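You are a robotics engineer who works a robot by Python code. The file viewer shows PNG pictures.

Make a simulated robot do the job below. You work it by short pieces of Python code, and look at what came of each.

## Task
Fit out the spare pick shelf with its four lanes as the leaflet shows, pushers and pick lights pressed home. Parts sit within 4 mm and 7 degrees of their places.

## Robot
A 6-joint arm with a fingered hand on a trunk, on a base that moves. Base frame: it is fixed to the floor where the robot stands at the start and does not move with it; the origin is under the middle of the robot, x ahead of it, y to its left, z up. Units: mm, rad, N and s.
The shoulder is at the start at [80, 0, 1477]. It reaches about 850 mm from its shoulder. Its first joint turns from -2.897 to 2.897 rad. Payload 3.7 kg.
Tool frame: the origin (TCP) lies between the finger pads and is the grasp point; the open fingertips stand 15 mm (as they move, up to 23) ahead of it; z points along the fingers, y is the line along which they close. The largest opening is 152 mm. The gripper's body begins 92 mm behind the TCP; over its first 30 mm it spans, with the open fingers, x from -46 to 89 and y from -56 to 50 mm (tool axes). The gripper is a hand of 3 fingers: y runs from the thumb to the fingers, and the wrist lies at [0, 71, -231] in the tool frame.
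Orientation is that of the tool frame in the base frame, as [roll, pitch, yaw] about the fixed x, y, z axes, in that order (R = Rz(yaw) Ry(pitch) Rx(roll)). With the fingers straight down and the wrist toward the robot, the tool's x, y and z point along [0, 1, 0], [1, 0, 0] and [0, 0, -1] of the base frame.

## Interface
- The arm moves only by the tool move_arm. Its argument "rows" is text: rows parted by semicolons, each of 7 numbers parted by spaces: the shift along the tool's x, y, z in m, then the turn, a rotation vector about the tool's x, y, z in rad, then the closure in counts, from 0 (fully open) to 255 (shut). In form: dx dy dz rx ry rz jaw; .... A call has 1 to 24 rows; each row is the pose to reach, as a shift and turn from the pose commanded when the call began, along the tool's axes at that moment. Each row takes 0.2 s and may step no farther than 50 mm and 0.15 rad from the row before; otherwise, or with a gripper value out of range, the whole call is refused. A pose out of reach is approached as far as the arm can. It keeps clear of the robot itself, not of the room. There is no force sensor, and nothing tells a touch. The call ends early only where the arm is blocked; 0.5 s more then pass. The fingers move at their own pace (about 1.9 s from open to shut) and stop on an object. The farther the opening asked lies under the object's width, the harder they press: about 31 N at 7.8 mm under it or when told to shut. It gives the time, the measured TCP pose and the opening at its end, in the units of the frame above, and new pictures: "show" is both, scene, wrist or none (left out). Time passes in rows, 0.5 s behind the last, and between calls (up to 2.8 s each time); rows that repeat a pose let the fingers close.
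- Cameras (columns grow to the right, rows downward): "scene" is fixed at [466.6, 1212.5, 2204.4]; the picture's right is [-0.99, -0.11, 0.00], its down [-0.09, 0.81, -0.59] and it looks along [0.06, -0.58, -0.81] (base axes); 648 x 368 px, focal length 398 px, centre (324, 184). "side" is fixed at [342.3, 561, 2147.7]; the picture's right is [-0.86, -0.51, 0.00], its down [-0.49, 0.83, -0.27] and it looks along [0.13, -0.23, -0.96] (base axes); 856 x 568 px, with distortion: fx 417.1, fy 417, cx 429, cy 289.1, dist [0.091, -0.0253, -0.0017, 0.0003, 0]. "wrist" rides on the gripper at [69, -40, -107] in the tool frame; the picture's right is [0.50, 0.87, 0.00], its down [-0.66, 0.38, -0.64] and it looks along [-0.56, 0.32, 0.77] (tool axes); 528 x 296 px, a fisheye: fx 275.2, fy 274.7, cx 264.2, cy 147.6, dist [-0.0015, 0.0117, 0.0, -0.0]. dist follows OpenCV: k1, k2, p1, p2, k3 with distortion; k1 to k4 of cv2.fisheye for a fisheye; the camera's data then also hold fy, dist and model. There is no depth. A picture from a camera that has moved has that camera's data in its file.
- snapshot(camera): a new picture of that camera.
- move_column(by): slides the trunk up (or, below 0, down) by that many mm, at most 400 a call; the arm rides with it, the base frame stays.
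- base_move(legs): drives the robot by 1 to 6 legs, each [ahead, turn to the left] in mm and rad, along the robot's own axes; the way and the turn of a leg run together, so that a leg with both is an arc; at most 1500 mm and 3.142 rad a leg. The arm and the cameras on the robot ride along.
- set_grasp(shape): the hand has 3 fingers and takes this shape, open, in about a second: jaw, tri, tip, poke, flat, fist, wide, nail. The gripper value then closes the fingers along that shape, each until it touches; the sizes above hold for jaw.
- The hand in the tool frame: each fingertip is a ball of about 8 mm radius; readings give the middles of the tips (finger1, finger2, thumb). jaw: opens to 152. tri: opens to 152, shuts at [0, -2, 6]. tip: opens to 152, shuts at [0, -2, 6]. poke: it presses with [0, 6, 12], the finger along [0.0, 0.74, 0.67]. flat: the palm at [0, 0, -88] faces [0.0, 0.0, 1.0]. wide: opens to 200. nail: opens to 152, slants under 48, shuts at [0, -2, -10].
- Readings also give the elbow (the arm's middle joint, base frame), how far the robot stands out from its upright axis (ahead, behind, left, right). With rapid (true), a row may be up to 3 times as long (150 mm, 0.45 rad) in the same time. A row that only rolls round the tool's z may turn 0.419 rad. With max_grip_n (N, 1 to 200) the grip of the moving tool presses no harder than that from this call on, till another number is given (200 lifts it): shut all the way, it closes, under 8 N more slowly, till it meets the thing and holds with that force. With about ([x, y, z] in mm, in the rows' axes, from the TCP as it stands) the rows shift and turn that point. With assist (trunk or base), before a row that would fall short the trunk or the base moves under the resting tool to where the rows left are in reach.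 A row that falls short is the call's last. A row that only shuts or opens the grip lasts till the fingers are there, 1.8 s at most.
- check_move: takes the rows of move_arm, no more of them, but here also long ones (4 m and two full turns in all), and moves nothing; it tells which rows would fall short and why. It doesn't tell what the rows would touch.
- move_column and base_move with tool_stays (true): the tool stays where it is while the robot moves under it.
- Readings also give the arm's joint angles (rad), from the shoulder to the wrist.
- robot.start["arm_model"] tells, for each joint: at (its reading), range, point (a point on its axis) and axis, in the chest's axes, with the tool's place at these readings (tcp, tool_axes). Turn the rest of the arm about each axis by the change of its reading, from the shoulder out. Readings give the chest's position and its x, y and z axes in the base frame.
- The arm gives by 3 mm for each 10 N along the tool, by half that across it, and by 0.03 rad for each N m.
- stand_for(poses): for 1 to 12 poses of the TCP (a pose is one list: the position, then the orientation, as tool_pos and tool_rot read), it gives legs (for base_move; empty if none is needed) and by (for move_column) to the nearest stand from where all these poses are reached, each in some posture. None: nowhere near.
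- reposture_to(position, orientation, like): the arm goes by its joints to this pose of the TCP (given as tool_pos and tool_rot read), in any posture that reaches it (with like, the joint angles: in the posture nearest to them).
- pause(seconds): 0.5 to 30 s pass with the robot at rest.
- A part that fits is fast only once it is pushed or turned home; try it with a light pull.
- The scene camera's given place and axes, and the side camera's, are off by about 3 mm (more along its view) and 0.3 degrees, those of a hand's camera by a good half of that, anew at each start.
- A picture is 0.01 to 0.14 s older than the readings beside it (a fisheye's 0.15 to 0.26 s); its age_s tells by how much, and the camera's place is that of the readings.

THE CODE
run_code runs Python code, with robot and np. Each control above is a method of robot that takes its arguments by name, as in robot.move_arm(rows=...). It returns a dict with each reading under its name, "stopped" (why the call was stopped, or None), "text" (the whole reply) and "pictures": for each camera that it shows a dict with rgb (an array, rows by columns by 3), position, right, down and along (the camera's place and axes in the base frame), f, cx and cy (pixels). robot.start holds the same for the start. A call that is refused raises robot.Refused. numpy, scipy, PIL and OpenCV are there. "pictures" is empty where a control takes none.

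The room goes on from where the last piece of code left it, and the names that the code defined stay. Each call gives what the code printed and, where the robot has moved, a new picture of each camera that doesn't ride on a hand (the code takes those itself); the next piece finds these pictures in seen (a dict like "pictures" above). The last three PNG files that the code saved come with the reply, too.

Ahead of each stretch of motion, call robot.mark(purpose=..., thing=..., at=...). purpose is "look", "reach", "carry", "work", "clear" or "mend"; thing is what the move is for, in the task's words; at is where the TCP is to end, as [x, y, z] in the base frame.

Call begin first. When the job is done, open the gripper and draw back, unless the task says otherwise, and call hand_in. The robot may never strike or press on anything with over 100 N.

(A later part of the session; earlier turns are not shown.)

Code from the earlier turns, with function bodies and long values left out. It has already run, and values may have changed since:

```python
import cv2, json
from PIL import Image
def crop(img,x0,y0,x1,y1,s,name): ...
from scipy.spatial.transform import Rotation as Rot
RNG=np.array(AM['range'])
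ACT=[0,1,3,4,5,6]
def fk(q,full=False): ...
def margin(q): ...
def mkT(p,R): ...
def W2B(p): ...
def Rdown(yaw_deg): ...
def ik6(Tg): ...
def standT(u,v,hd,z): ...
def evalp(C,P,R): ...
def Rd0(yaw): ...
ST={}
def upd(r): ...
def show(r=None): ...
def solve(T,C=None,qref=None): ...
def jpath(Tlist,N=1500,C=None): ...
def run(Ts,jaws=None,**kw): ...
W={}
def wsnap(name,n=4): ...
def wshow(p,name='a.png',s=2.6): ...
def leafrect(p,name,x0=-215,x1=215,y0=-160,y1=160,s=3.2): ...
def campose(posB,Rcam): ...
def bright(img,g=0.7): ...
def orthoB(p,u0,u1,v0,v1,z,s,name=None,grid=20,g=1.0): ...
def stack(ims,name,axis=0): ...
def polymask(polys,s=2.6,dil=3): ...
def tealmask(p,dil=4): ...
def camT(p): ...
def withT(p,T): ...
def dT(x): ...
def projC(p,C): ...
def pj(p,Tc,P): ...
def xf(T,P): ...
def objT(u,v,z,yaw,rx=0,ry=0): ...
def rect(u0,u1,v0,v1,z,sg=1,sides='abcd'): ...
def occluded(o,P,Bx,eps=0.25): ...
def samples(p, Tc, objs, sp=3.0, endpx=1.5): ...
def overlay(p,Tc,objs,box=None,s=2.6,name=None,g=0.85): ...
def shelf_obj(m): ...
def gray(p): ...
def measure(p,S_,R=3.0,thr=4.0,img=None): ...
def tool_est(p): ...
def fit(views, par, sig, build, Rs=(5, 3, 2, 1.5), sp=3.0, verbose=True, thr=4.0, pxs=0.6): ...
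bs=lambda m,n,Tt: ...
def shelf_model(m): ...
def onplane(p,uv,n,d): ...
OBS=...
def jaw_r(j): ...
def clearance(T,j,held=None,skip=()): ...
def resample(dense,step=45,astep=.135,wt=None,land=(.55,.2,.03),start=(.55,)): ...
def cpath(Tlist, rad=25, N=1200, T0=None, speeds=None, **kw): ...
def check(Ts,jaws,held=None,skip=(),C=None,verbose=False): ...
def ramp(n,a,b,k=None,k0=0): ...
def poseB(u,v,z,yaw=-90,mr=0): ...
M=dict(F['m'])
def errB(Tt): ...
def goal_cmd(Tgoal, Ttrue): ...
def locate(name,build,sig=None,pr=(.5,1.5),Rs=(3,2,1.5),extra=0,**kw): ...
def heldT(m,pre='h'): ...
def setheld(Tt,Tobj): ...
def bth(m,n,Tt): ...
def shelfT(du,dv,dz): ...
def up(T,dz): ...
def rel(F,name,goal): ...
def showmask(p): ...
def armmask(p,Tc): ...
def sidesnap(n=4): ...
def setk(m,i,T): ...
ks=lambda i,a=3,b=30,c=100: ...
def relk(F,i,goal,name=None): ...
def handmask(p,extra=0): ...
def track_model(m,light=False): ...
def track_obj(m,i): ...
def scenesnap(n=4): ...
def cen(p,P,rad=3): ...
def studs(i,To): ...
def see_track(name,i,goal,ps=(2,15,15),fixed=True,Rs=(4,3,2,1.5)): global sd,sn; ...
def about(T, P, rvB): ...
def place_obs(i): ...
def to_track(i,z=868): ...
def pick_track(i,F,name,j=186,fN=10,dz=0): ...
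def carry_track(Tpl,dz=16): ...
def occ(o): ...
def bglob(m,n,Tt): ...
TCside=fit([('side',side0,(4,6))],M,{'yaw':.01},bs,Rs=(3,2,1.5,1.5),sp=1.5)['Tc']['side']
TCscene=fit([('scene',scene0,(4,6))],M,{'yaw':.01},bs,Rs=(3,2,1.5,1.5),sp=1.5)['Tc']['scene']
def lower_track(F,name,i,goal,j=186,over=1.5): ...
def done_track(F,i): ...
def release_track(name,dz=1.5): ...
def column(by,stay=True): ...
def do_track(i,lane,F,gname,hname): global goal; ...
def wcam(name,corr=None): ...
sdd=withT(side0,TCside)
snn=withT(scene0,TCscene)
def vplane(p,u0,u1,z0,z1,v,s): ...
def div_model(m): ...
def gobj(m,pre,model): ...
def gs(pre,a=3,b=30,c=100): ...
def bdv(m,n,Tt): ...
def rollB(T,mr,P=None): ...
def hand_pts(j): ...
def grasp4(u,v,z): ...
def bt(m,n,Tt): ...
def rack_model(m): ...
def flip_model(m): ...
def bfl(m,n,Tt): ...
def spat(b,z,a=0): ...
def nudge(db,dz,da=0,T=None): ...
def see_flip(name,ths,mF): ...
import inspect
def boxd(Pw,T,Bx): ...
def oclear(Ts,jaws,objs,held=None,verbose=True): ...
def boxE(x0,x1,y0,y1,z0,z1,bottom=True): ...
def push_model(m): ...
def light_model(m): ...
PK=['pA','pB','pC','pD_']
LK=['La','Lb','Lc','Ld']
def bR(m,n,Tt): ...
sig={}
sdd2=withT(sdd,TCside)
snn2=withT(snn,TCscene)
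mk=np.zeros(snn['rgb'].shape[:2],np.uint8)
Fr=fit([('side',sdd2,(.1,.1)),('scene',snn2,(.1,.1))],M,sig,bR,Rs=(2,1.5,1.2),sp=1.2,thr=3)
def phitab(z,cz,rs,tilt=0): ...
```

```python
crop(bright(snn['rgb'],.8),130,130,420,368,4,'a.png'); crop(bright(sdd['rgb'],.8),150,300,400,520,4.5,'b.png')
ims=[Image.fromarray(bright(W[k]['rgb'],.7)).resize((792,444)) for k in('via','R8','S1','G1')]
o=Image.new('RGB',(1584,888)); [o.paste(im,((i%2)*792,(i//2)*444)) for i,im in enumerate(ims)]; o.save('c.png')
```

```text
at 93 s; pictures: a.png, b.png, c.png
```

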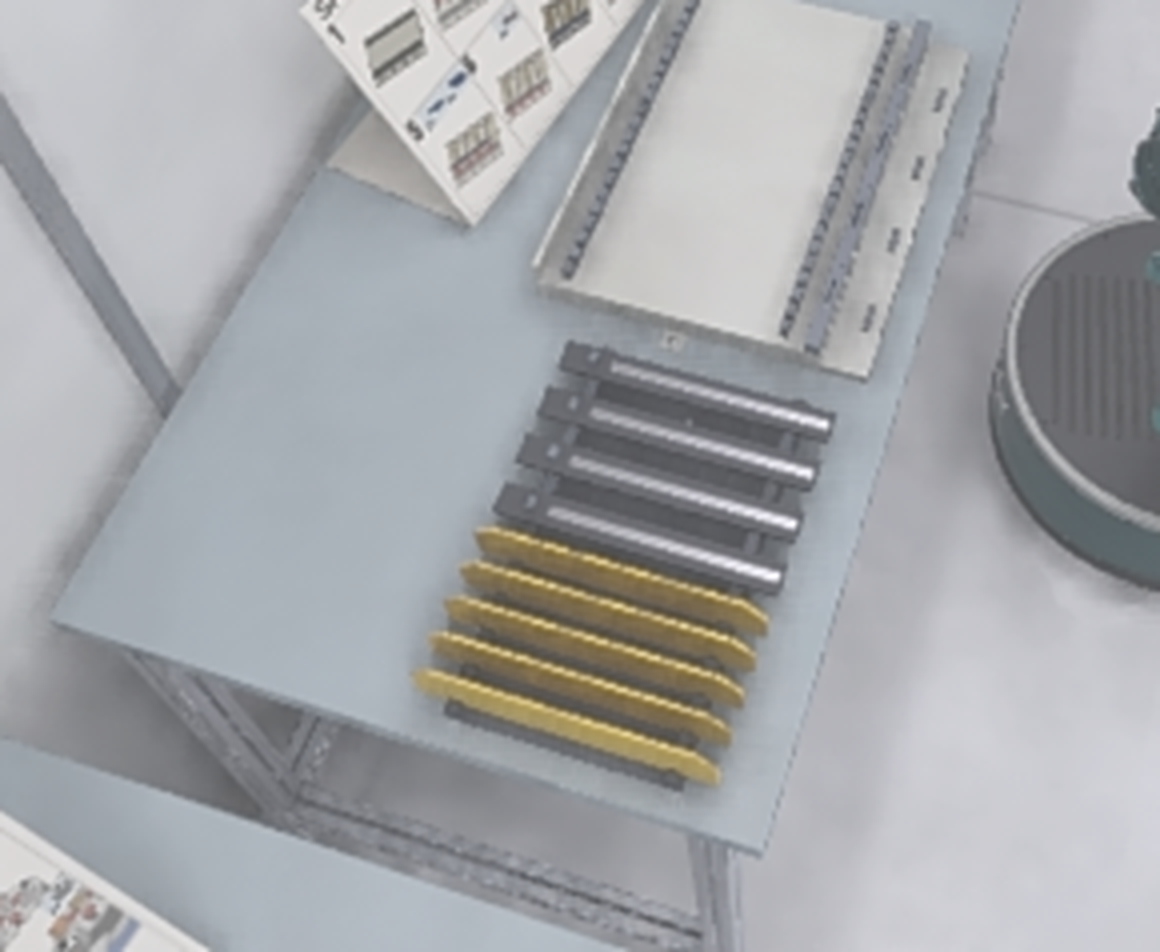

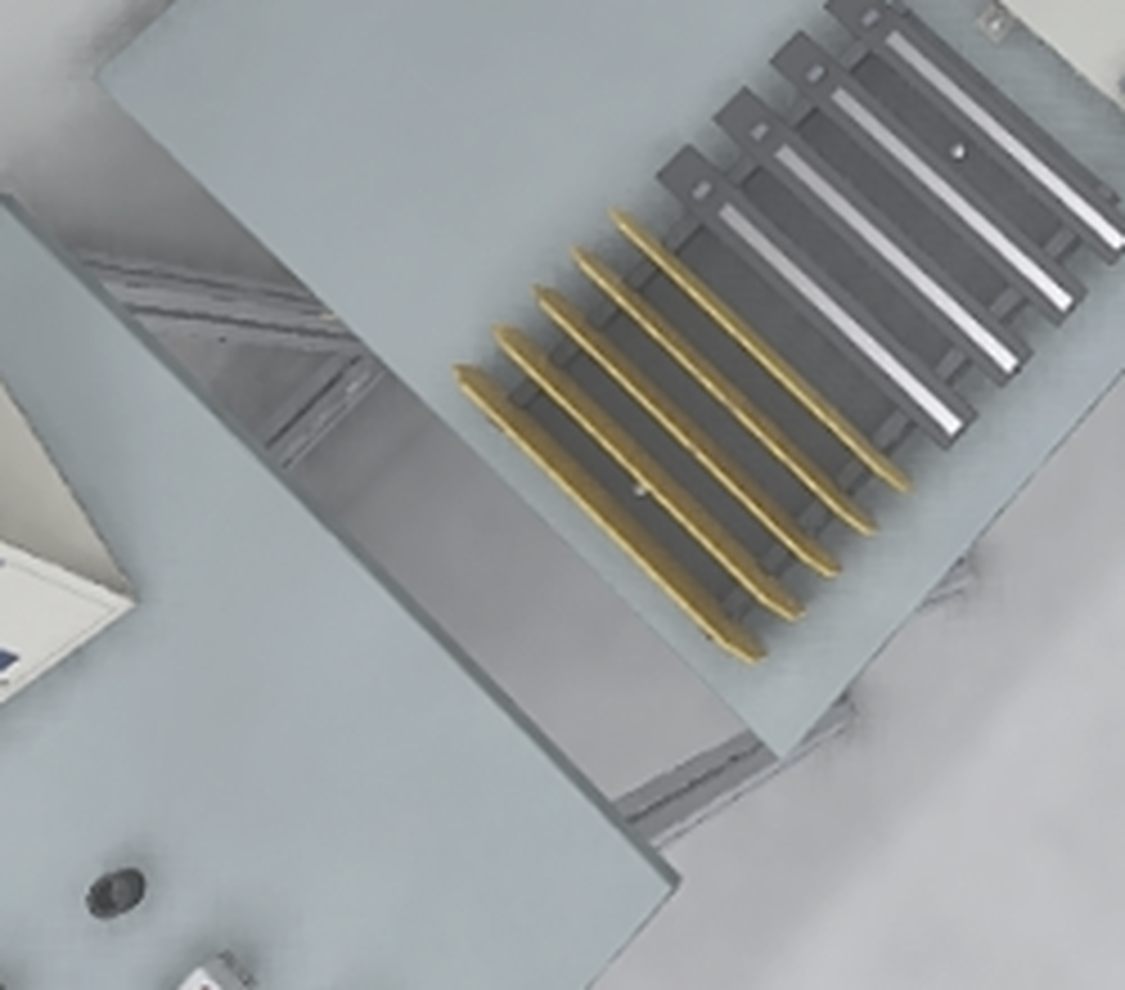

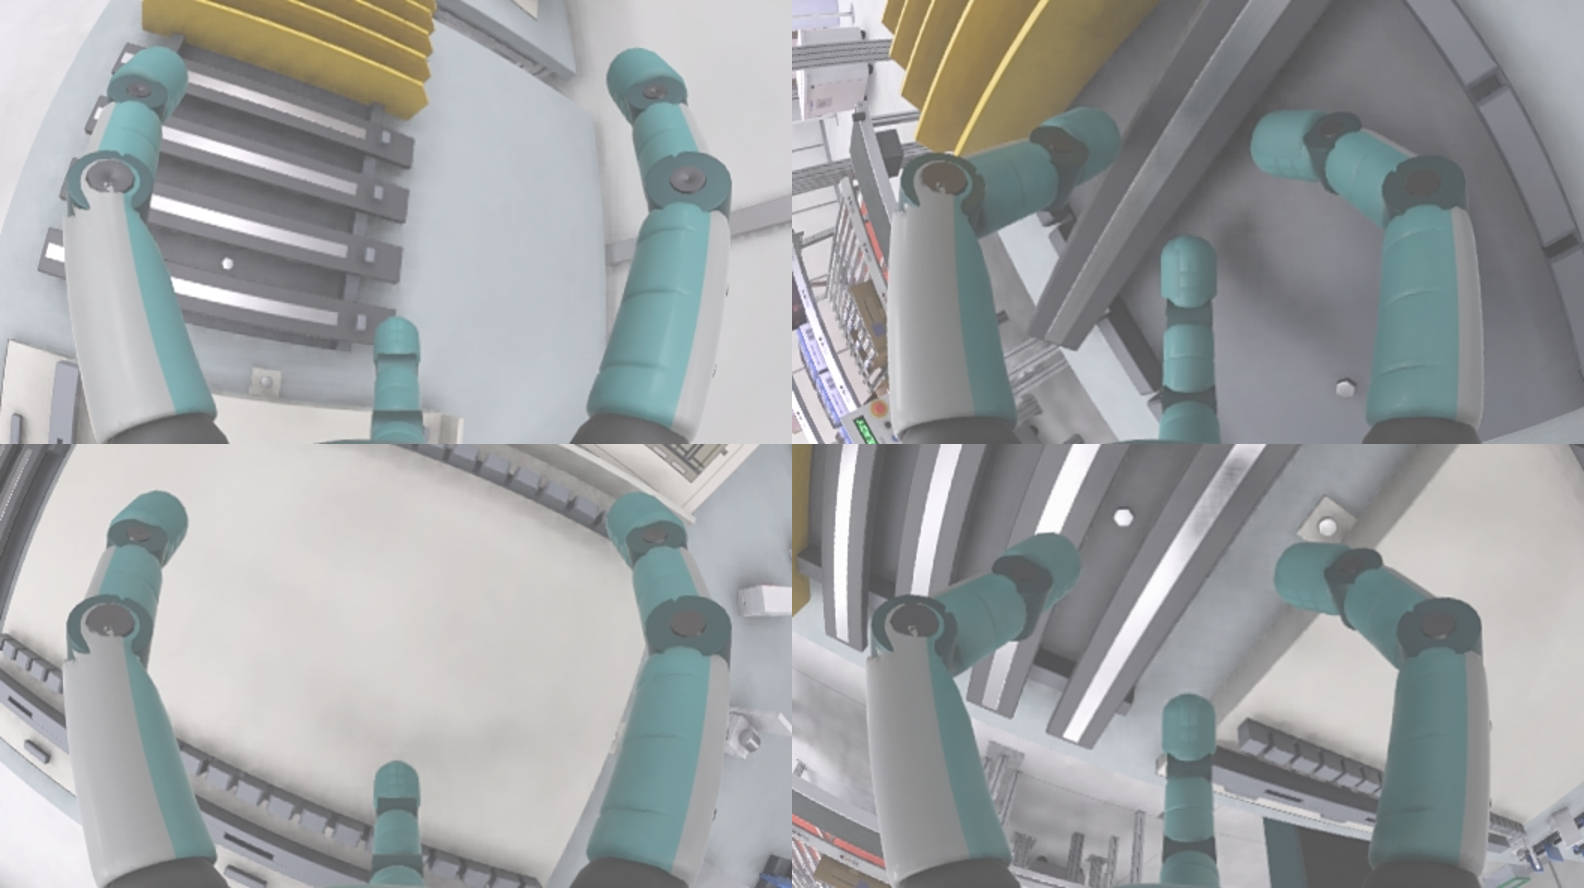

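```python
import itertools
def marg2(q): return -1 if q is None else min(margin(q),q[3]-.3)
def pgrip(opt,tilt=0,zg=47):  # tool pose in the pusher's frame; opt 1: thumb on the coil side
    s=-1 if opt==1 else 1; y=np.array([s,0,0.]); z=np.array([0,0,-1.]); R=np.c_[np.cross(y,z),y,z]@Rot.from_rotvec([0,np.radians(tilt),0]).as_matrix()
    return mkT(np.array([M['px0']+M['pT']/2,0,zg])+y*3.3-R[:,2]*6,R)
def studT(i): return track_obj(M,i)[0]@mkT([M['tu'],0,0],np.eye(3))
def best_q(C,T):
    s=ik6(np.linalg.inv(C)@T); return max(s,key=marg2) if s else None
res=[]
for u in(260,300,340):
  for v in(30,60,100,150,200,250):
    for cz in(1479,1450,1420):
      C=standT(u,v,0,cz)
      pk=np.array([[marg2(best_q(C,gobj(M,k,push_model)[0]@pgrip(o))) for o in(1,2)] for k in PK])
      pl=np.array([[min(marg2(best_q(C,up(studT(i)@pgrip(o),dz))) for dz in(0,20)) for o in(1,2)] for i in range(4)])
      bb=max((min(max(min(pk[a,o],pl[p[a],o]) for o in(0,1)) for a in range(4)),p) for p in itertools.permutations(range(4)))
      res.append((bb[0],u,v,cz,bb[1],pk.round(2).tolist(),pl.round(2).tolist()))
for r_ in sorted(res,key=lambda x:-x[0])[:10]: print(r_)
```

```text
(np.float64(-0.0664940074529552), 340, 30, 1420, (2, 3, 1, 0), [[0.02, 0.28], [-0.44, 0.43], [0.31, -0.23], [-0.07, 0.06]], [[0.25, -0.68], [0.42, -0.51], [0.38, -0.32], [0.44, -0.06]])
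(np.float64(-0.12724502142346505), 300, 100, 1479, (3, 2, 1, 0), [[-1.0, 0.25], [-0.13, 0.65], [0.53, 0.0], [0.07, 0.4]], [[0.01, -0.49], [0.41, -0.41], [0.65, -0.25], [0.64, -0.01]])
(np.float64(-0.13594947916532885), 260, 60, 1479, (2, 3, 1, 0), [[-1.0, 0.41], [-0.14, 0.41], [0.36, 0.11], [-0.06, 0.56]], [[0.14, -0.42], [0.46, -0.3], [0.69, -0.1], [0.75, -1.0]])
(np.float64(-0.14394340636494052), 300, 150, 1479, (3, 2, 1, 0), [[-1.0, 0.14], [-0.04, 0.77], [0.61, -0.0], [0.12, 0.41]], [[-0.05, -0.5], [0.24, -0.46], [0.55, -0.34], [0.63, -0.14]])
(np.float64(-0.14579273833353534), 340, 100, 1479, (3, 2, 1, 0), [[-1.0, 0.16], [-0.15, 0.77], [0.64, -0.07], [0.16, 0.28]], [[0.05, -0.53], [0.49, -0.44], [0.59, -0.28], [0.56, -0.07]])
(np.float64(-0.1679021412109174), 260, 30, 1479, (2, 3, 1, 0), [[-1.0, 0.5], [-0.17, 0.28], [0.29, 0.15], [-0.09, 0.6]], [[0.25, -0.39], [0.53, -0.25], [0.7, -0.0], [0.59, -1.0]])
(np.float64(-0.1776895076285534), 260, 150, 1450, (3, 2, 1, 0), [[-1.0, 0.13], [-0.11, 0.62], [0.46, -0.02], [-0.03, 0.42]], [[-0.07, -0.55], [0.16, -0.51], [0.44, -0.39], [0.61, -0.18]])
(np.float64(-0.17881419506712204), 300, 60, 1479, (2, 3, 1, 0), [[-1.0, 0.35], [-0.18, 0.52], [0.44, 0.03], [0.03, 0.41]], [[0.19, -0.47], [0.53, -0.35], [0.63, -0.17], [0.66, -1.0]])
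(np.float64(-0.1820612038554481), 340, 150, 1479, (3, 2, 1, 0), [[-1.0, 0.02], [-0.07, 0.83], [0.7, -0.07], [0.2, 0.31]], [[-0.03, -0.53], [0.31, -0.49], [0.58, -0.36], [0.57, -0.18]])
(np.float64(-0.19247668307368526), 260, 100, 1479, (2, 3, 1, 0), [[-1.0, 0.18], [-0.08, 0.54], [0.45, 0.08], [-0.01, 0.53]], [[-0.01, -0.44], [0.35, -0.36], [0.6, -0.19], [0.71, -1.0]])
at 93 s; pictures: none, as the robot has not moved
```

```python
def qs(C,T):
    q=best_q(C,T); return 'none' if q is None else 'm%.2f q4 %.2f q6 %.2f q7 %.2f'%(margin(q),q[3],q[5],q[6])
for cz in(1479,1460,1440):
    C=standT(229,134.6,51.6,cz); print('chest',cz)
    for k in('pB','pC','pD_'):
        print(' ',k,[ (t,qs(C,gobj(M,k,push_model)[0]@pgrip(1,t))) for t in(-15,0,15)])
    for i in(0,2,3): print('  stud',i,[ (t,qs(C,studT(i)@pgrip(1,t))) for t in(-15,0,15)])
print()
for (u,v) in((340,30),(360,40),(330,20)):
  for cz in(1479,1460,1440,1420):
    C=standT(u,v,0,cz); print((u,v),cz,'A',qs(C,gobj(M,'pA',push_model)[0]@pgrip(1)),'| up60',qs(C,up(gobj(M,'pA',push_model)[0]@pgrip(1),60)),'| C',qs(C,gobj(M,'pC',push_model)[0]@pgrip(1)),'| s0',qs(C,studT(0)@pgrip(1)))
```

```text
chest 1479
  pB [(-15, 'none'), (0, 'none'), (15, 'none')]
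  pC [(-15, 'm0.77 q4 1.55 q6 -1.24 q7 -1.52'), (0, 'm0.56 q4 1.35 q6 -1.45 q7 -1.66'), (15, 'm0.46 q4 0.99 q6 -1.55 q7 -1.71')]
  pD_ [(-15, 'm0.15 q4 1.39 q6 -1.86 q7 -0.75'), (0, 'm0.08 q4 1.22 q6 -1.92 q7 -0.96'), (15, 'm0.09 q4 0.87 q6 -1.92 q7 -1.09')]
  stud 0 [(-15, 'm0.21 q4 1.60 q6 -1.15 q7 2.79'), (0, 'm0.09 q4 1.69 q6 -1.08 q7 2.92'), (15, 'm-0.07 q4 1.69 q6 -1.03 q7 3.07')]
  stud 2 [(-15, 'm0.17 q4 1.66 q6 -1.00 q7 -2.83'), (0, 'm0.31 q4 1.62 q6 -1.11 q7 -2.70'), (15, 'm0.39 q4 1.47 q6 -1.21 q7 -2.61')]
  stud 3 [(-15, 'm0.50 q4 1.51 q6 -0.98 q7 -2.50'), (0, 'm0.57 q4 1.40 q6 -1.13 q7 -2.43'), (15, 'm0.63 q4 1.15 q6 -1.24 q7 -2.37')]
chest 1460
  pB [(-15, 'none'), (0, 'none'), (15, 'none')]
  pC [(-15, 'm0.71 q4 1.63 q6 -1.30 q7 -1.57'), (0, 'm0.50 q4 1.44 q6 -1.51 q7 -1.70'), (15, 'm0.39 q4 1.10 q6 -1.62 q7 -1.77')]
  pD_ [(-15, 'm0.09 q4 1.47 q6 -1.92 q7 -0.80'), (0, 'm0.02 q4 1.31 q6 -1.99 q7 -1.01'), (15, 'm0.00 q4 0.99 q6 -2.00 q7 -1.14')]
  stud 0 [(-15, 'm0.18 q4 1.67 q6 -1.22 q7 2.83'), (0, 'm0.08 q4 1.76 q6 -1.15 q7 2.93'), (15, 'm-0.06 q4 1.76 q6 -1.10 q7 3.06')]
  stud 2 [(-15, 'm0.18 q4 1.72 q6 -1.07 q7 -2.82'), (0, 'm0.28 q4 1.68 q6 -1.18 q7 -2.72'), (15, 'm0.35 q4 1.54 q6 -1.27 q7 -2.65')]
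  stud 3 [(-15, 'm0.48 q4 1.58 q6 -1.05 q7 -2.52'), (0, 'm0.54 q4 1.47 q6 -1.20 q7 -2.46'), (15, 'm0.58 q4 1.23 q6 -1.30 q7 -2.42')]
chest 1440
  pB [(-15, 'm0.12 q4 0.60 q6 -1.88 q7 -0.28'), (0, 'none'), (15, 'none')]
  pC [(-15, 'm0.65 q4 1.71 q6 -1.36 q7 -1.62'), (0, 'm0.44 q4 1.52 q6 -1.57 q7 -1.75'), (15, 'm0.33 q4 1.20 q6 -1.68 q7 -1.83')]
  pD_ [(-15, 'm0.03 q4 1.55 q6 -1.98 q7 -0.85'), (0, 'm-0.05 q4 1.39 q6 -2.06 q7 -1.05'), (15, 'm-0.08 q4 1.10 q6 -2.08 q7 -1.19')]
  stud 0 [(-15, 'm0.14 q4 1.73 q6 -1.28 q7 2.86'), (0, 'm0.06 q4 1.82 q6 -1.23 q7 2.94'), (15, 'm-0.04 q4 1.82 q6 -1.18 q7 3.04')]
  stud 2 [(-15, 'm0.18 q4 1.79 q6 -1.15 q7 -2.82'), (0, 'm0.26 q4 1.75 q6 -1.25 q7 -2.74'), (15, 'm0.31 q4 1.61 q6 -1.34 q7 -2.69')]
  stud 3 [(-15, 'm0.47 q4 1.65 q6 -1.12 q7 -2.53'), (0, 'm0.51 q4 1.53 q6 -1.27 q7 -2.49'), (15, 'm0.53 q4 1.31 q6 -1.36 q7 -2.47')]

(340, 30) 1479 A none | up60 m0.02 q4 0.53 q6 -1.99 q7 0.28 | C m0.48 q4 1.96 q6 -1.53 q7 -1.51 | s0 m0.42 q4 2.05 q6 -1.16 q7 -2.58
(340, 30) 1460 A none | up60 m-0.11 q4 0.70 q6 -2.11 q7 0.31 | C m0.43 q4 2.04 q6 -1.58 q7 -1.55 | s0 m0.40 q4 2.11 q6 -1.23 q7 -2.61
(340, 30) 1440 A none | up60 m-0.21 q4 0.83 q6 -2.21 q7 0.34 | C m0.37 q4 2.12 q6 -1.64 q7 -1.60 | s0 m0.37 q4 2.18 q6 -1.31 q7 -2.63
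(340, 30) 1420 A m0.02 q4 0.52 q6 -1.98 q7 0.28 | up60 m-0.29 q4 0.93 q6 -2.30 q7 0.36 | C m0.31 q4 2.19 q6 -1.69 q7 -1.65 | s0 m0.32 q4 2.25 q6 -1.39 q7 -2.66
(360, 40) 1479 A none | up60 m-0.09 q4 0.72 q6 -2.09 q7 0.26 | C m0.59 q4 1.97 q6 -1.42 q7 -1.62 | s0 m0.44 q4 2.10 q6 -1.15 q7 -2.57
(360, 40) 1460 A none | up60 m-0.18 q4 0.84 q6 -2.19 q7 0.28 | C m0.52 q4 2.05 q6 -1.47 q7 -1.66 | s0 m0.40 q4 2.17 q6 -1.22 q7 -2.59
(360, 40) 1440 A m0.06 q4 0.52 q6 -1.95 q7 0.24 | up60 m-0.27 q4 0.95 q6 -2.28 q7 0.30 | C m0.44 q4 2.13 q6 -1.53 q7 -1.71 | s0 m0.33 q4 2.23 q6 -1.29 q7 -2.62
(360, 40) 1420 A m-0.08 q4 0.71 q6 -2.09 q7 0.26 | up60 m-0.35 q4 1.03 q6 -2.36 q7 0.33 | C m0.36 q4 2.21 q6 -1.59 q7 -1.76 | s0 m0.26 q4 2.30 q6 -1.37 q7 -2.65
(330, 20) 1479 A none | up60 m0.08 q4 0.42 q6 -1.93 q7 0.30 | C m0.41 q4 1.95 q6 -1.59 q7 -1.44 | s0 m0.44 q4 2.01 q6 -1.18 q7 -2.57
(330, 20) 1460 A none | up60 m-0.07 q4 0.64 q6 -2.08 q7 0.33 | C m0.36 q4 2.03 q6 -1.65 q7 -1.48 | s0 m0.41 q4 2.08 q6 -1.25 q7 -2.59
(330, 20) 1440 A none | up60 m-0.18 q4 0.78 q6 -2.18 q7 0.36 | C m0.30 q4 2.11 q6 -1.70 q7 -1.53 | s0 m0.38 q4 2.15 q6 -1.32 q7 -2.62
(330, 20) 1420 A m0.09 q4 0.40 q6 -1.92 q7 0.29 | up60 m-0.27 q4 0.88 q6 -2.27 q7 0.39 | C m0.25 q4 2.19 q6 -1.76 q7 -1.58 | s0 m0.35 q4 2.21 q6 -1.40 q7 -2.65
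at 93 s; pictures: none, as the robot has not moved
```

```python
opts=[(o,t) for o in(1,2) for t in(-20,-10,0,10,20)]
res=[]
for u in(320,345,365):
  for v in(20,40,70,100):
    for cz in(1479,1460,1440):
      C=standT(u,v,0,cz)
      pk=np.array([[marg2(best_q(C,gobj(M,k,push_model)[0]@pgrip(*o))) for o in opts] for k in PK])
      pl=np.array([[min(marg2(best_q(C,up(studT(i)@pgrip(*o),dz))) for dz in(-6,20)) for o in opts] for i in range(4)])
      S_=np.minimum(pk[:,None,:],pl[None,:,:]); Bm=S_.max(2); Bi=S_.argmax(2)
      bb=max((tuple(sorted(Bm[a,p[a]] for a in range(4))),p) for p in itertools.permutations(range(4)))
      res.append((round(bb[0][0],2),u,v,cz,[(PK[a],bb[1][a],opts[Bi[a,bb[1][a]]],round(float(Bm[a,bb[1][a]]),2)) for a in range(4)]))
for r_ in sorted(res,key=lambda x:-x[0])[:12]: print(r_)
```

```text
(np.float64(0.09), 365, 20, 1460, [('pA', 2, (1, 0), 0.1), ('pB', 3, (2, 20), 0.09), ('pC', 1, (1, 0), 0.49), ('pD_', 0, (1, -10), 0.21)])
(np.float64(0.06), 345, 20, 1440, [('pA', 1, (1, 0), 0.12), ('pB', 3, (2, 20), 0.06), ('pC', 2, (1, -20), 0.41), ('pD_', 0, (1, -10), 0.06)])
(np.float64(0.05), 365, 40, 1460, [('pA', 0, (1, 10), 0.1), ('pB', 3, (2, 20), 0.05), ('pC', 1, (1, 0), 0.49), ('pD_', 2, (1, -20), 0.27)])
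(np.float64(0.04), 365, 20, 1440, [('pA', 2, (1, -10), 0.04), ('pB', 3, (2, 20), 0.06), ('pC', 1, (1, 0), 0.41), ('pD_', 0, (1, -10), 0.16)])
(np.float64(0.02), 365, 40, 1440, [('pA', 0, (1, 20), 0.02), ('pB', 3, (2, 20), 0.02), ('pC', 1, (1, 0), 0.43), ('pD_', 2, (1, -20), 0.22)])
(np.float64(-0.04), 320, 20, 1479, [('pA', 3, (2, 20), 0.2), ('pB', 2, (2, 20), -0.04), ('pC', 1, (1, -10), 0.53), ('pD_', 0, (1, -10), 0.07)])
(np.float64(-0.04), 365, 20, 1479, [('pA', 3, (2, 20), 0.17), ('pB', 2, (2, 20), -0.04), ('pC', 1, (1, 0), 0.54), ('pD_', 0, (1, -10), 0.27)])
(np.float64(-0.05), 345, 20, 1479, [('pA', 3, (2, 20), 0.18), ('pB', 2, (2, 20), -0.05), ('pC', 1, (1, -10), 0.55), ('pD_', 0, (1, -10), 0.17)])
(np.float64(-0.08), 365, 40, 1479, [('pA', 3, (2, 20), 0.12), ('pB', 2, (2, 20), -0.08), ('pC', 0, (1, 10), 0.42), ('pD_', 1, (1, -20), 0.32)])
(np.float64(-0.09), 320, 40, 1479, [('pA', 3, (2, 20), 0.14), ('pB', 2, (2, 20), -0.09), ('pC', 0, (1, 0), 0.31), ('pD_', 1, (1, -20), 0.12)])
(np.float64(-0.09), 345, 40, 1479, [('pA', 3, (2, 20), 0.13), ('pB', 2, (2, 20), -0.09), ('pC', 0, (1, 0), 0.37), ('pD_', 1, (1, -20), 0.22)])
(np.float64(-0.1), 320, 20, 1460, [('pA', 3, (2, 20), 0.14), ('pB', 2, (2, 20), -0.1), ('pC', 1, (1, -20), 0.5), ('pD_', 0, (1, -10), 0.01)])
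at 93 s; pictures: none, as the robot has not moved
```

```python
for hd in(35,28,20,10):
  for cz in(1479,1465):
    C=standT(229,134.6,hd,cz)
    for t in(0,-10):
        G=gobj(M,'pB',push_model)[0]@pgrip(1,t)
        print(hd,cz,t,'B',qs(C,G),'| up35',qs(C,up(G,35)),'| s2',qs(C,studT(2)@pgrip(1,t)),'| C',qs(C,gobj(M,'pC',push_model)[0]@pgrip(1,t))[:6],'| D',qs(C,gobj(M,'pD_',push_model)[0]@pgrip(1,t))[:6],'| s3',qs(C,studT(3)@pgrip(1,t))[:6])
print(ST['r']['text'][-900:])
```

```text
35 1479 0 B none | up35 m0.08 q4 0.60 q6 -1.93 q7 -0.48 | s2 m0.37 q4 1.64 q6 -1.14 q7 -2.63 | C m0.54  | D m0.06  | s3 m0.63 
35 1479 -10 B m0.29 q4 0.32 q6 -1.69 q7 -0.25 | up35 m0.03 q4 0.78 q6 -1.98 q7 -0.37 | s2 m0.30 q4 1.69 q6 -1.05 q7 -2.71 | C m0.68  | D m0.11  | s3 m0.59 
35 1465 0 B none | up35 m-0.01 q4 0.73 q6 -2.02 q7 -0.51 | s2 m0.35 q4 1.69 q6 -1.19 q7 -2.65 | C m0.50  | D m0.01  | s3 m0.60 
35 1465 -10 B m0.16 q4 0.59 q6 -1.85 q7 -0.32 | up35 m-0.04 q4 0.87 q6 -2.04 q7 -0.41 | s2 m0.29 q4 1.74 q6 -1.10 q7 -2.71 | C m0.64  | D m0.06  | s3 m0.58 
28 1479 0 B none | up35 m0.02 q4 0.72 q6 -1.99 q7 -0.49 | s2 m0.40 q4 1.65 q6 -1.15 q7 -2.60 | C m0.53  | D m0.05  | s3 m0.65 
28 1479 -10 B m0.20 q4 0.55 q6 -1.81 q7 -0.29 | up35 m-0.01 q4 0.86 q6 -2.01 q7 -0.38 | s2 m0.33 q4 1.70 q6 -1.05 q7 -2.67 | C m0.67  | D m0.10  | s3 m0.62 
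28 1465 0 B m0.17 q4 0.49 q6 -1.84 q7 -0.44 | up35 m-0.05 q4 0.82 q6 -2.06 q7 -0.52 | s2 m0.38 q4 1.69 q6 -1.20 q7 -2.62 | C m0.49  | D m0.00  | s3 m0.63 
28 1465 -10 B m0.10 q4 0.70 q6 -1.90 q7 -0.33 | up35 m-0.07 q4 0.94 q6 -2.08 q7 -0.41 | s2 m0.32 q4 1.75 q6 -1.11 q7 -2.68 | C m0.63  | D m0.05  | s3 m0.60 
20 1479 0 B m0.21 q4 0.46 q6 -1.80 q7 -0.42 | up35 m-0.03 q4 0.81 q6 -2.04 q7 -0.50 | s2 m0.43 q4 1.64 q6 -1.16 q7 -2.57 | C m0.52  | D m0.04  | s3 m0.68 
20 1479 -10 B m0.14 q4 0.67 q6 -1.87 q7 -0.30 | up35 m-0.04 q4 0.93 q6 -2.05 q7 -0.38 | s2 m0.37 q4 1.70 q6 -1.06 q7 -2.63 | C m0.66  | D m0.09  | s3 m0.66 
20 1465 0 B m0.09 q4 0.64 q6 -1.91 q7 -0.46 | up35 m-0.09 q4 0.90 q6 -2.10 q7 -0.52 | s2 m0.41 q4 1.69 q6 -1.21 q7 -2.59 | C m0.47  | D m-0.01 | s3 m0.65 
20 1465 -10 B m0.06 q4 0.79 q6 -1.95 q7 -0.33 | up35 m-0.10 q4 1.01 q6 -2.11 q7 -0.41 | s2 m0.36 q4 1.75 q6 -1.11 q7 -2.64 | C m0.62  | D m0.04  | s3 m0.64 
10 1479 0 B m0.12 q4 0.63 q6 -1.89 q7 -0.43 | up35 m-0.07 q4 0.91 q6 -2.08 q7 -0.49 | s2 m0.47 q4 1.63 q6 -1.17 q7 -2.53 | C m0.49  | D m0.02  | s3 m0.71 
10 1479 -10 B m0.09 q4 0.77 q6 -1.92 q7 -0.30 | up35 m-0.08 q4 1.00 q6 -2.09 q7 -0.37 | s2 m0.42 q4 1.69 q6 -1.07 q7 -2.59 | C m0.64  | D m0.07  | s3 m0.69 
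10 1465 0 B m0.03 q4 0.76 q6 -1.97 q7 -0.45 | up35 m-0.14 q4 0.98 q6 -2.14 q7 -0.51 | s2 m0.45 q4 1.68 q6 -1.22 q7 -2.55 | C m0.45  | D m-0.03 | s3 m0.69 
10 1465 -10 B m0.01 q4 0.88 q6 -1.99 q7 -0.33 | up35 m-0.14 q4 1.07 q6 -2.14 q7 -0.40 | s2 m0.41 q4 1.74 q6 -1.12 q7 -2.60 | C m0.60  | D m0.03  | s3 m0.67 
t: 92.8
tool_pos: [648.9, 304.4, 874.8]
tool_rot: [-3.088, -0.007, -0.195]
opening: 43.6
shape: jaw
fingertips: [[21.0, 12.3, 3.8], [-21.8, 12.6, 4.5], [-0.4, -30.8, 5.3]]
joint angles: [0.464, 0.119, 0.0, 1.808, 0.665, -1.55, 2.122]
elbow: [381.6, 161.9, 1041.4]
joints allow a turn about the tool's z of: [0.698, -0.698]
trunk travel left (down, up): [-735.0, 105.0]
robot x, y, heading: [250.3, 88.9, 0.71]
stands out: [541.0, 268.0, 304.0, 304.0]
chest position: [247.8, 90.4, 1376.0]
chest axes: [[0.7598, 0.6502, 0.0006], [-0.6502, 0.7598, -0.0001], [-0.0005, -0.0002, 1.0]]
at 93 s; pictures: none, as the robot has not moved
```

```python
robot.mark(purpose='clear',thing='fourth track',at=up(ST['cmd'],105)[:3,3].round().tolist())
T0_=up(ST['cmd'],2.5); run([T0_,T0_],158)
column(103,stay=False)
G=gobj(M,'pB',push_model)[0]@pgrip(1,0)
robot.mark(purpose='reach',thing='pusher',at=G[:3,3].round().tolist())
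r=upd(robot.base_move(legs=[[0,np.radians(-30.5)]])); ST['cmd']=ST['T'].copy(); show(); print(r['text'][-330:])
```

```text
t 93.7 at [579.3 421.6 875.1] meas-cmd [-1.  -0.6  2. ] [-3. -1. -3.] open 49.5 chest 1375.5
t 95.6 stopped None tcpB [578.4 421.3 976.3] rot [-3.089, -0.005, -0.195] open 57.3 q [0.463, 0.119, 0.0, 1.819, 0.663, -1.557, 2.131]
  tips [[32.4, 18.2, 6.6], [-32.3, 19.7, 6.0], [-0.1, -37.0, 7.2]] base [229.  134.6] 51.6 chest z 1476.3
meas-cmd (array([-1.99, -0.88,  0.2 ]), array([-2.8, -1. , -2.8]))
t 97.6 stopped None tcpB [674.9 203.6 976.2] rot [-3.091, -0.006, -0.728] open 57.3 q [0.463, 0.119, 0.0, 1.817, 0.663, -1.557, 2.131]
  tips [[32.4, 18.2, 6.6], [-32.3, 19.7, 6.0], [-0.1, -37.0, 7.2]] base [225.2 134.4] 20.8 chest z 1476.4
[0.463, 0.119, 0.0, 1.817, 0.663, -1.557, 2.131]
elbow: [398.9, 85.7, 1141.1]
trunk travel left (down, up): [-837.0, 3.0]
robot x, y, heading: [246.6, 89.4, 0.173]
stands out: [542.0, 268.0, 304.0, 304.0]
chest position: [247.3, 91.8, 1476.4]
chest axes: [[0.9848, 0.1737, -0.0001], [-0.1737, 0.9848, -0.0003], [0.0, 0.0003, 1.0]]
at 98 s; pictures: scene, side
```

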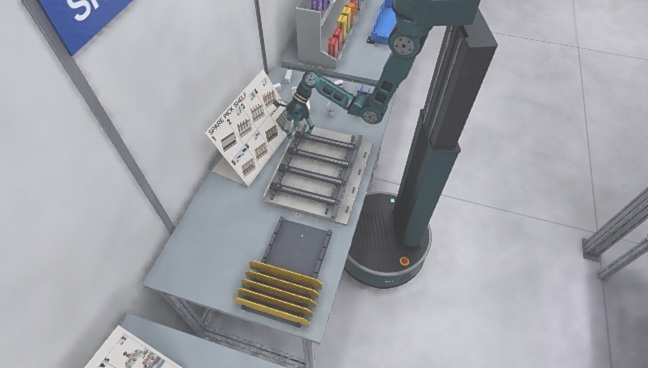

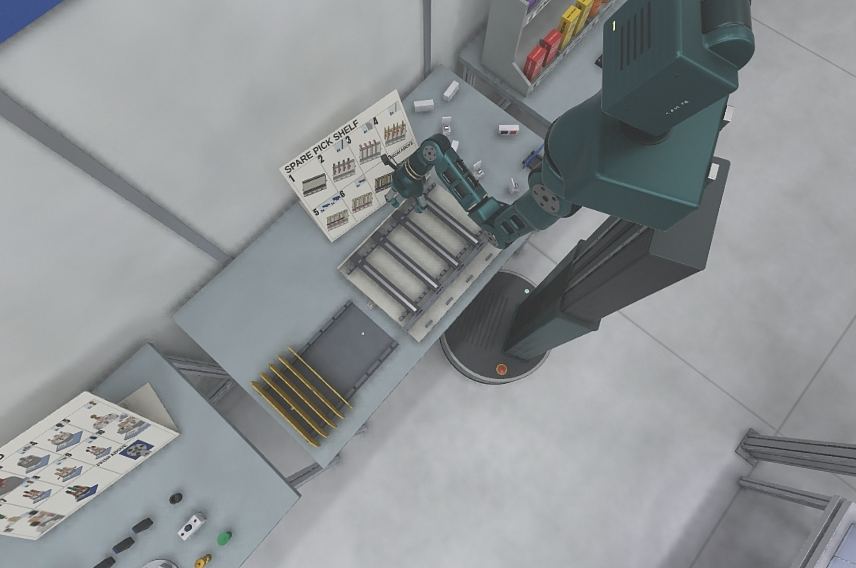

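```python
wsnap('P0'); wshow(W['P0'],'a.png')
OBS.pop('right',None)
def obs_from(k,T,Bx):
    c=np.array([[b[i][0],b[j][1],b[l][2]] for b in Bx for i in(0,1) for j in(0,1) for l in(0,1)]); P_=W2B(xf(T,c)); OBS[k]=[P_.min(0),P_.max(0)]
for k in PK: o=gobj(M,k,push_model); obs_from(k,o[0],o[2])
for k in LK: o=gobj(M,k,light_model); obs_from(k,o[0],o[2])
OBS['stops']=[(370,-310,820),(545,-185,875)]
def tiltx(T,deg,P=None): # turn about the tool's x axis through the fingertips' centre
    return T@mkT([0,0,6],np.eye(3))@mkT([0,0,0],Rot.from_rotvec([np.radians(deg),0,0]).as_matrix())@mkT([0,0,-6],np.eye(3))
G=gobj(M,'pB',push_model)[0]@pgrip(1,0)
for d in(-6,0,6): print(d,qs(ST['C'],tiltx(up(G,34),d)))
print(qs(ST['C'],G))
```

```text
-6 m-0.03 q4 1.00 q6 -2.03 q7 -0.53
0 m-0.01 q4 0.77 q6 -2.02 q7 -0.49
6 none
m0.25 q4 0.36 q6 -1.75 q7 -0.41
at 98 s; pictures: a.png
```

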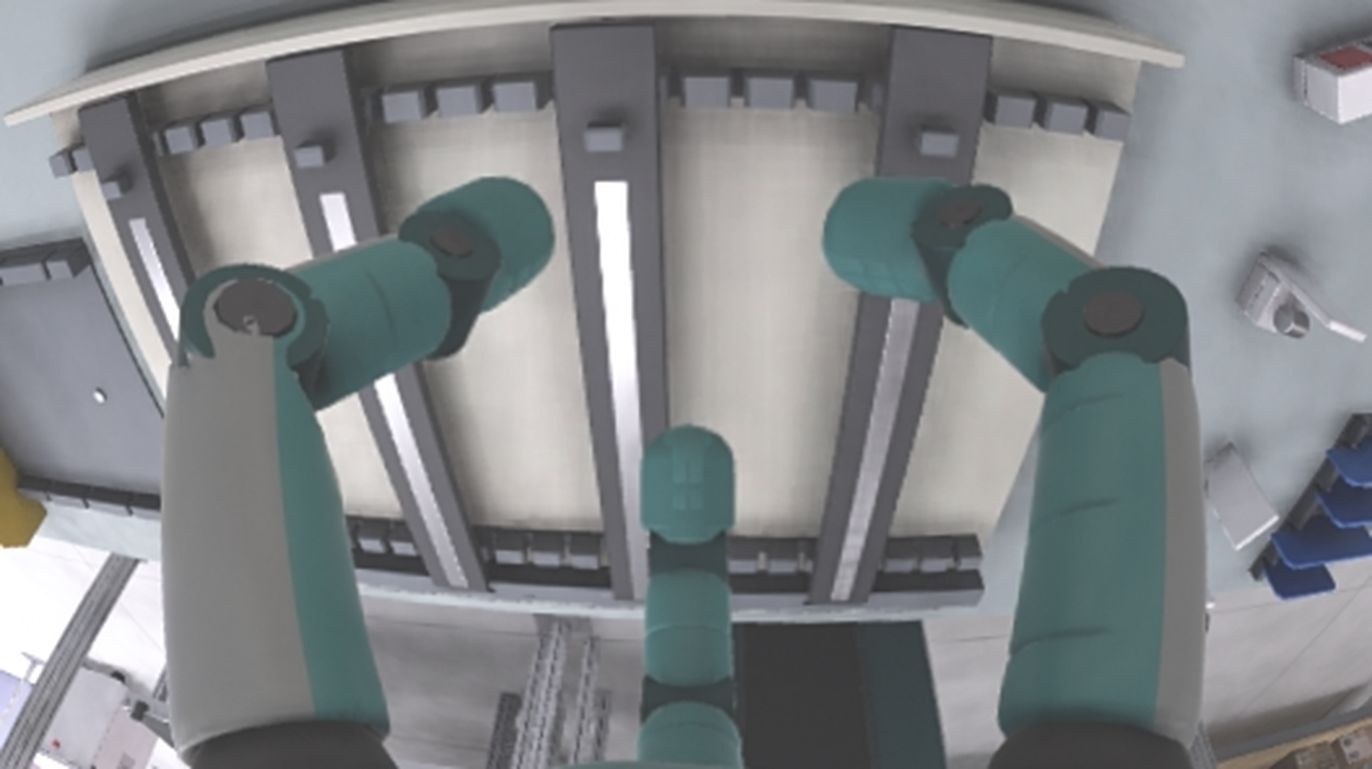

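```python
wsnap('P0',12)
def bP(m,n,Tt): return [shelf_obj(m)]+[track_obj(m,i) for i in range(4)]+[gobj(m,k,push_model) for k in PK]+[gobj(m,k,light_model) for k in LK]
s_={'tu':1,'tuw':1,'tul':1,'tuh':1}
for i in range(4): s_.update({'k%du'%i:1,'k%dv'%i:1,'k%dy'%i:3})
F=locate('P0',bP,s_,pr=(2,5),Rs=(5,3,2,1.5)); print(errB(F['Tt']['P0']))
a_=overlay(W['P0'],F['Tc']['P0'],bP(F['m'],0,0),box=(448,80,528,220),s=7,g=.9)
b_=np.array(Image.fromarray(bright(W['P0']['rgb'],1)[80:220,448:528]).resize((560,980),Image.BICUBIC)); Image.fromarray(np.hstack([a_,b_])).save('a.png')
overlay(W['P0'],F['Tc']['P0'],bP(F['m'],0,0),name='b.png')
for d in(0,1.5,3,4.5): print(d,qs(ST['C'],tiltx(up(G,34),d)),'|',qs(ST['C'],tiltx(up(G,55),d+2)))
```

```text
tu=104.18(0.21) tuw=6.98(0.25) tul=11.03(0.36) tuh=8.51(0.43) k0u=582.08(0.16) k0v=131.19(0.14) k0y=-0.41(1.14) k1u=580.64(0.15) k1v=231.25(0.14) k1y=-2.73(1.23) k2u=581.46(0.18) k2v=330.74(0.15) k2y=-2.64(1.17) k3u=580.80(0.21) k3v=431.33(0.31) k3y=-3.12(2.52)
   P0 n 2139 med 0.25 corr [1.9 0.5 0.1 1.  0.2 0.1]
(array([ 1.1 , -1.02,  0.05]), array([ 2.3, -0.1,  0.5]))
0 m-0.01 q4 0.77 q6 -2.02 q7 -0.49 | m-0.10 q4 0.83 q6 -2.11 q7 -0.52
1.5 m0.00 q4 0.70 q6 -2.01 q7 -0.48 | m-0.09 q4 0.75 q6 -2.10 q7 -0.50
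3 m0.02 q4 0.60 q6 -1.98 q7 -0.46 | m-0.08 q4 0.67 q6 -2.08 q7 -0.49
4.5 m0.07 q4 0.48 q6 -1.94 q7 -0.44 | m-0.05 q4 0.57 q6 -2.05 q7 -0.47
at 98 s; pictures: a.png, b.png
```

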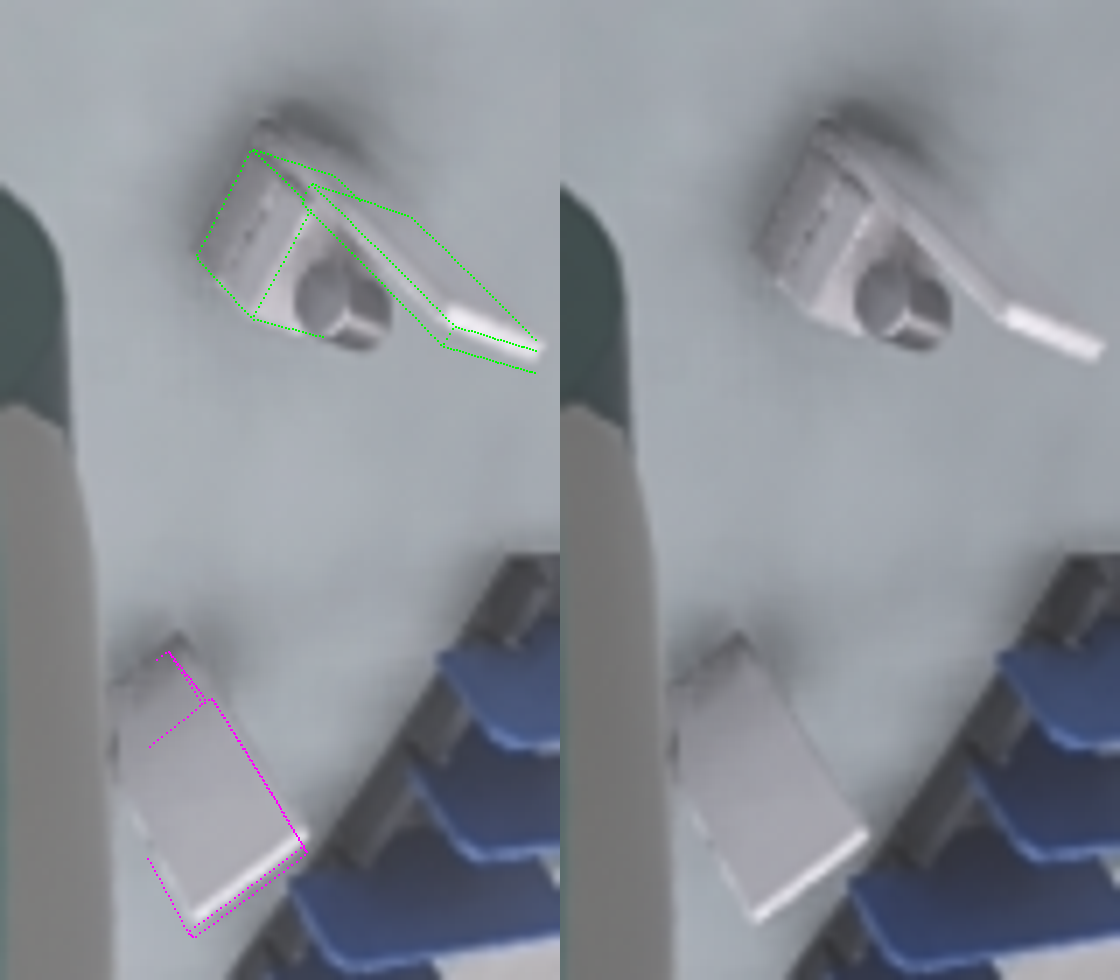

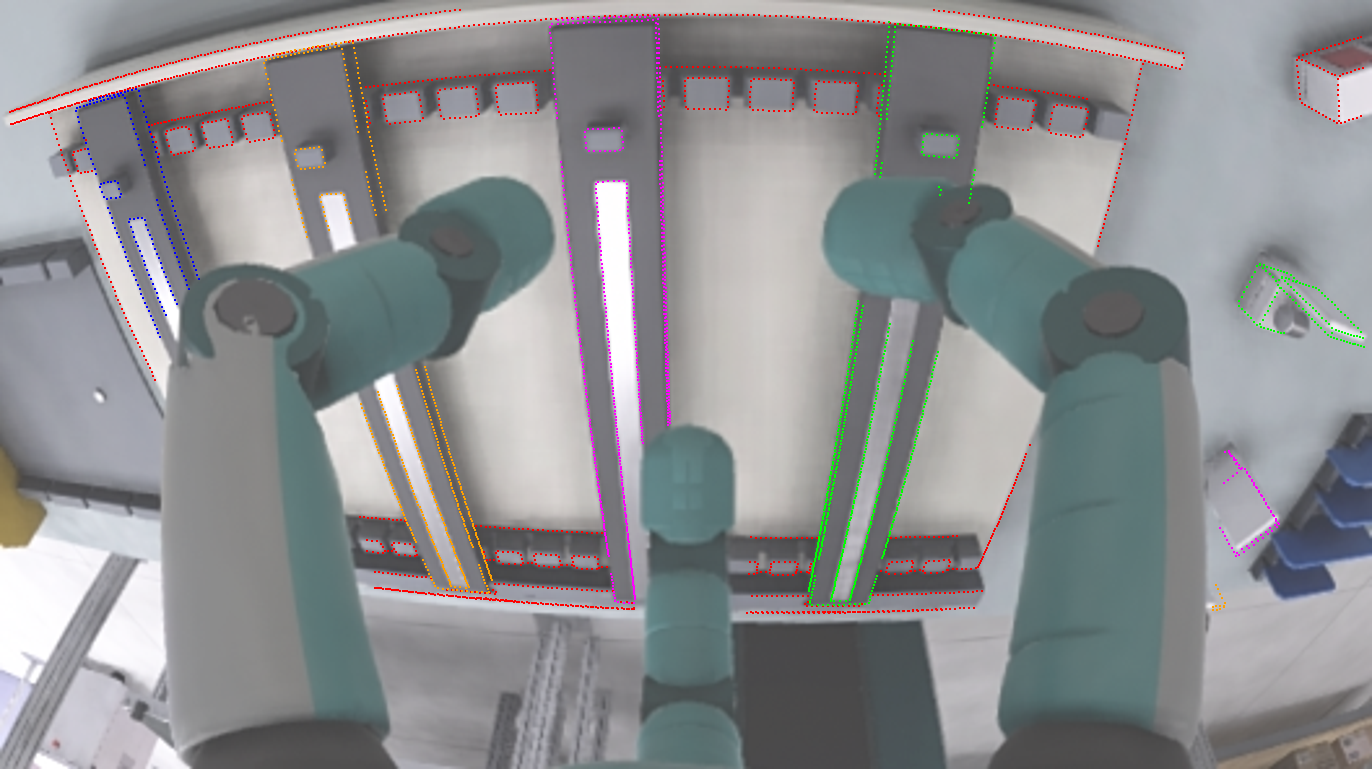

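```python
M.update({k:F['m'][k] for k in s_}); M['pz0']=1
for i in range(4): place_obs(i)
G=gobj(M,'pB',push_model)[0]@pgrip(1,0)
Tpre=tiltx(up(G,33),4.2)
P=jpath([Tpre]); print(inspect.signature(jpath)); J=ramp(len(P),158,180)
check(P,J,verbose=True)
```

```text
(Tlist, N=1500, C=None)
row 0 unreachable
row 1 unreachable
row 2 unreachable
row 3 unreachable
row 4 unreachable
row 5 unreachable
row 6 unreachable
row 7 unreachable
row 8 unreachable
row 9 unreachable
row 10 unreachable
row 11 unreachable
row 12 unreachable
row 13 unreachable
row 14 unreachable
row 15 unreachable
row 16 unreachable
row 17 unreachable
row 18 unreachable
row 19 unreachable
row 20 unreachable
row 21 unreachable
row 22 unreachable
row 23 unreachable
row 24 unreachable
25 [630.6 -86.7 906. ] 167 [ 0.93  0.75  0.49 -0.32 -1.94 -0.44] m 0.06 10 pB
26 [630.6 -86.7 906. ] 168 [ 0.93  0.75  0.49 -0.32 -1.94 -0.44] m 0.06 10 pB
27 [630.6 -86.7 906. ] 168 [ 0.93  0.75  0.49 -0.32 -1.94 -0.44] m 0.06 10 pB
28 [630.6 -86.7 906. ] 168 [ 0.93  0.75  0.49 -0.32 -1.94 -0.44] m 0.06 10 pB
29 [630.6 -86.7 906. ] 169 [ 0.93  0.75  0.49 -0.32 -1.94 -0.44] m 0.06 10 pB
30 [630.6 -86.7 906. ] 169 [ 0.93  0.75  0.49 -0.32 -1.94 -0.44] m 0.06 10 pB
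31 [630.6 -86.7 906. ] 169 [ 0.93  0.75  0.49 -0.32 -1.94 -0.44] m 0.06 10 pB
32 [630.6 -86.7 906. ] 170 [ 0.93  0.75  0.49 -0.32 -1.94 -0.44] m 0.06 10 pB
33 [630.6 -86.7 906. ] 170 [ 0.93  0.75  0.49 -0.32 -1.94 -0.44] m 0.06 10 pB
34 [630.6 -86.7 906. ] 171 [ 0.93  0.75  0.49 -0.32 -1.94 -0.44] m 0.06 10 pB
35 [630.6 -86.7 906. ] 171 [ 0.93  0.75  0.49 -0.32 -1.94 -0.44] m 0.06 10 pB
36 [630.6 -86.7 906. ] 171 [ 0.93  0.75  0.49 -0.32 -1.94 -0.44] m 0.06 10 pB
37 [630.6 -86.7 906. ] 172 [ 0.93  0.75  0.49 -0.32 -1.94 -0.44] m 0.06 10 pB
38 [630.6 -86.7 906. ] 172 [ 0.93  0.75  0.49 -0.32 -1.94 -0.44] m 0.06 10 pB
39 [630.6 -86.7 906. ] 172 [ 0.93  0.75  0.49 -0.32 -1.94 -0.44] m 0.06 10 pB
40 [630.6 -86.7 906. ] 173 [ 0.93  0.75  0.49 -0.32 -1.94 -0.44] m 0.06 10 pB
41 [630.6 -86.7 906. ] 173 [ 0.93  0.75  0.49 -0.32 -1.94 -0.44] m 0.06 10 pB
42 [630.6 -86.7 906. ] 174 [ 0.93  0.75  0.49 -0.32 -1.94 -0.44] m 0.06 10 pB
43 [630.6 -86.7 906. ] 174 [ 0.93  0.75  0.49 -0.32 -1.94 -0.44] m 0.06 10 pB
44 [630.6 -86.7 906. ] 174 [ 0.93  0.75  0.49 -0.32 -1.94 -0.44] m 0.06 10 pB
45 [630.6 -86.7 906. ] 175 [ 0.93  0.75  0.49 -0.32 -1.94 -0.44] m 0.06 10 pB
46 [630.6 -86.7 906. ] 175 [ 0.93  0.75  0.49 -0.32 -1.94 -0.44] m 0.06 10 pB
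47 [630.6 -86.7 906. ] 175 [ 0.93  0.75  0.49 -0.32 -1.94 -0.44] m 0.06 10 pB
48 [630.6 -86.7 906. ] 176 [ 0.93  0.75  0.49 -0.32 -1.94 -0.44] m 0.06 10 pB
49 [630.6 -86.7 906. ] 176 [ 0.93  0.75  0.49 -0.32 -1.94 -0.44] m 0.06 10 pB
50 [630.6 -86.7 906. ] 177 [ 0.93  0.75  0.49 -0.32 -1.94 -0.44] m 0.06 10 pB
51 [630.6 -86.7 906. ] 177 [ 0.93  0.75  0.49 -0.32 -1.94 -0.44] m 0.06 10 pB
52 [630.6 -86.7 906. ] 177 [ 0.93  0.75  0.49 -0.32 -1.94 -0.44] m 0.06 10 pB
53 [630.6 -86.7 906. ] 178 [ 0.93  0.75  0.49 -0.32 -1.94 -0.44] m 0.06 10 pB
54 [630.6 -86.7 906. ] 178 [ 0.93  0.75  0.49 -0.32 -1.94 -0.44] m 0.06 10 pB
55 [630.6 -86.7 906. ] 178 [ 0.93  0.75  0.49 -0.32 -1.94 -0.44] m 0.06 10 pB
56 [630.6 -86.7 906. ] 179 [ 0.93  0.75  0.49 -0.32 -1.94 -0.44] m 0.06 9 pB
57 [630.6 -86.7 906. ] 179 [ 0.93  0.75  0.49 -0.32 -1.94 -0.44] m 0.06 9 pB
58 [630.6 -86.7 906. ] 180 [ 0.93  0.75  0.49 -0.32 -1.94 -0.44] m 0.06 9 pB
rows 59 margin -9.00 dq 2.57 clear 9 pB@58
at 98 s; pictures: none, as the robot has not moved
```

```python
print(fk(ST['q'])); print(np.linalg.inv(ST['C'])@ST['T']); print(solve(ST['cmd'],ST['C'],ST['q']),ST['q']); print([W2B(T[:3,3]).round() for T in P[:26:3]])
```

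```text
[[-7.24891741e-01 -5.04479056e-01  4.69076589e-01  7.87658849e+01]
 [-6.86946630e-01  5.80142211e-01 -4.37652078e-01 -5.24957512e+02]
 [-5.13448224e-02 -6.39480959e-01 -7.67090485e-01  7.55125124e+02]
 [ 0.00000000e+00  0.00000000e+00  0.00000000e+00  1.00000000e+00]]
[[ 6.19571149e-01 -7.83735145e-01  4.34834940e-02  4.43651007e+02]
 [-7.84918974e-01 -6.19013048e-01  2.69267626e-02 -9.78969791e+01]
 [ 5.81339995e-03 -5.08140647e-02 -9.98691211e-01 -5.00195428e+02]
 [ 0.00000000e+00  0.00000000e+00  0.00000000e+00  1.00000000e+00]]
[ 0.45971013  0.12089238  0.          1.81695821  0.66041143 -1.55774623
  2.13422774] [ 0.463  0.119  0.     1.817  0.663 -1.557  2.131]
[array([ 494., -301., 2242.]), array([ 535., -180., 2281.]), array([ 588.,  -60., 2301.]), array([ 657.,   53., 2303.]), array([ 749.,  146., 2285.]), array([ 870.,  177., 2254.]), array([ 992.,  133., 2226.]), array([1098.,   59., 2197.]), array([1195.,  -25., 2160.])]
at 98 s; pictures: none, as the robot has not moved
```

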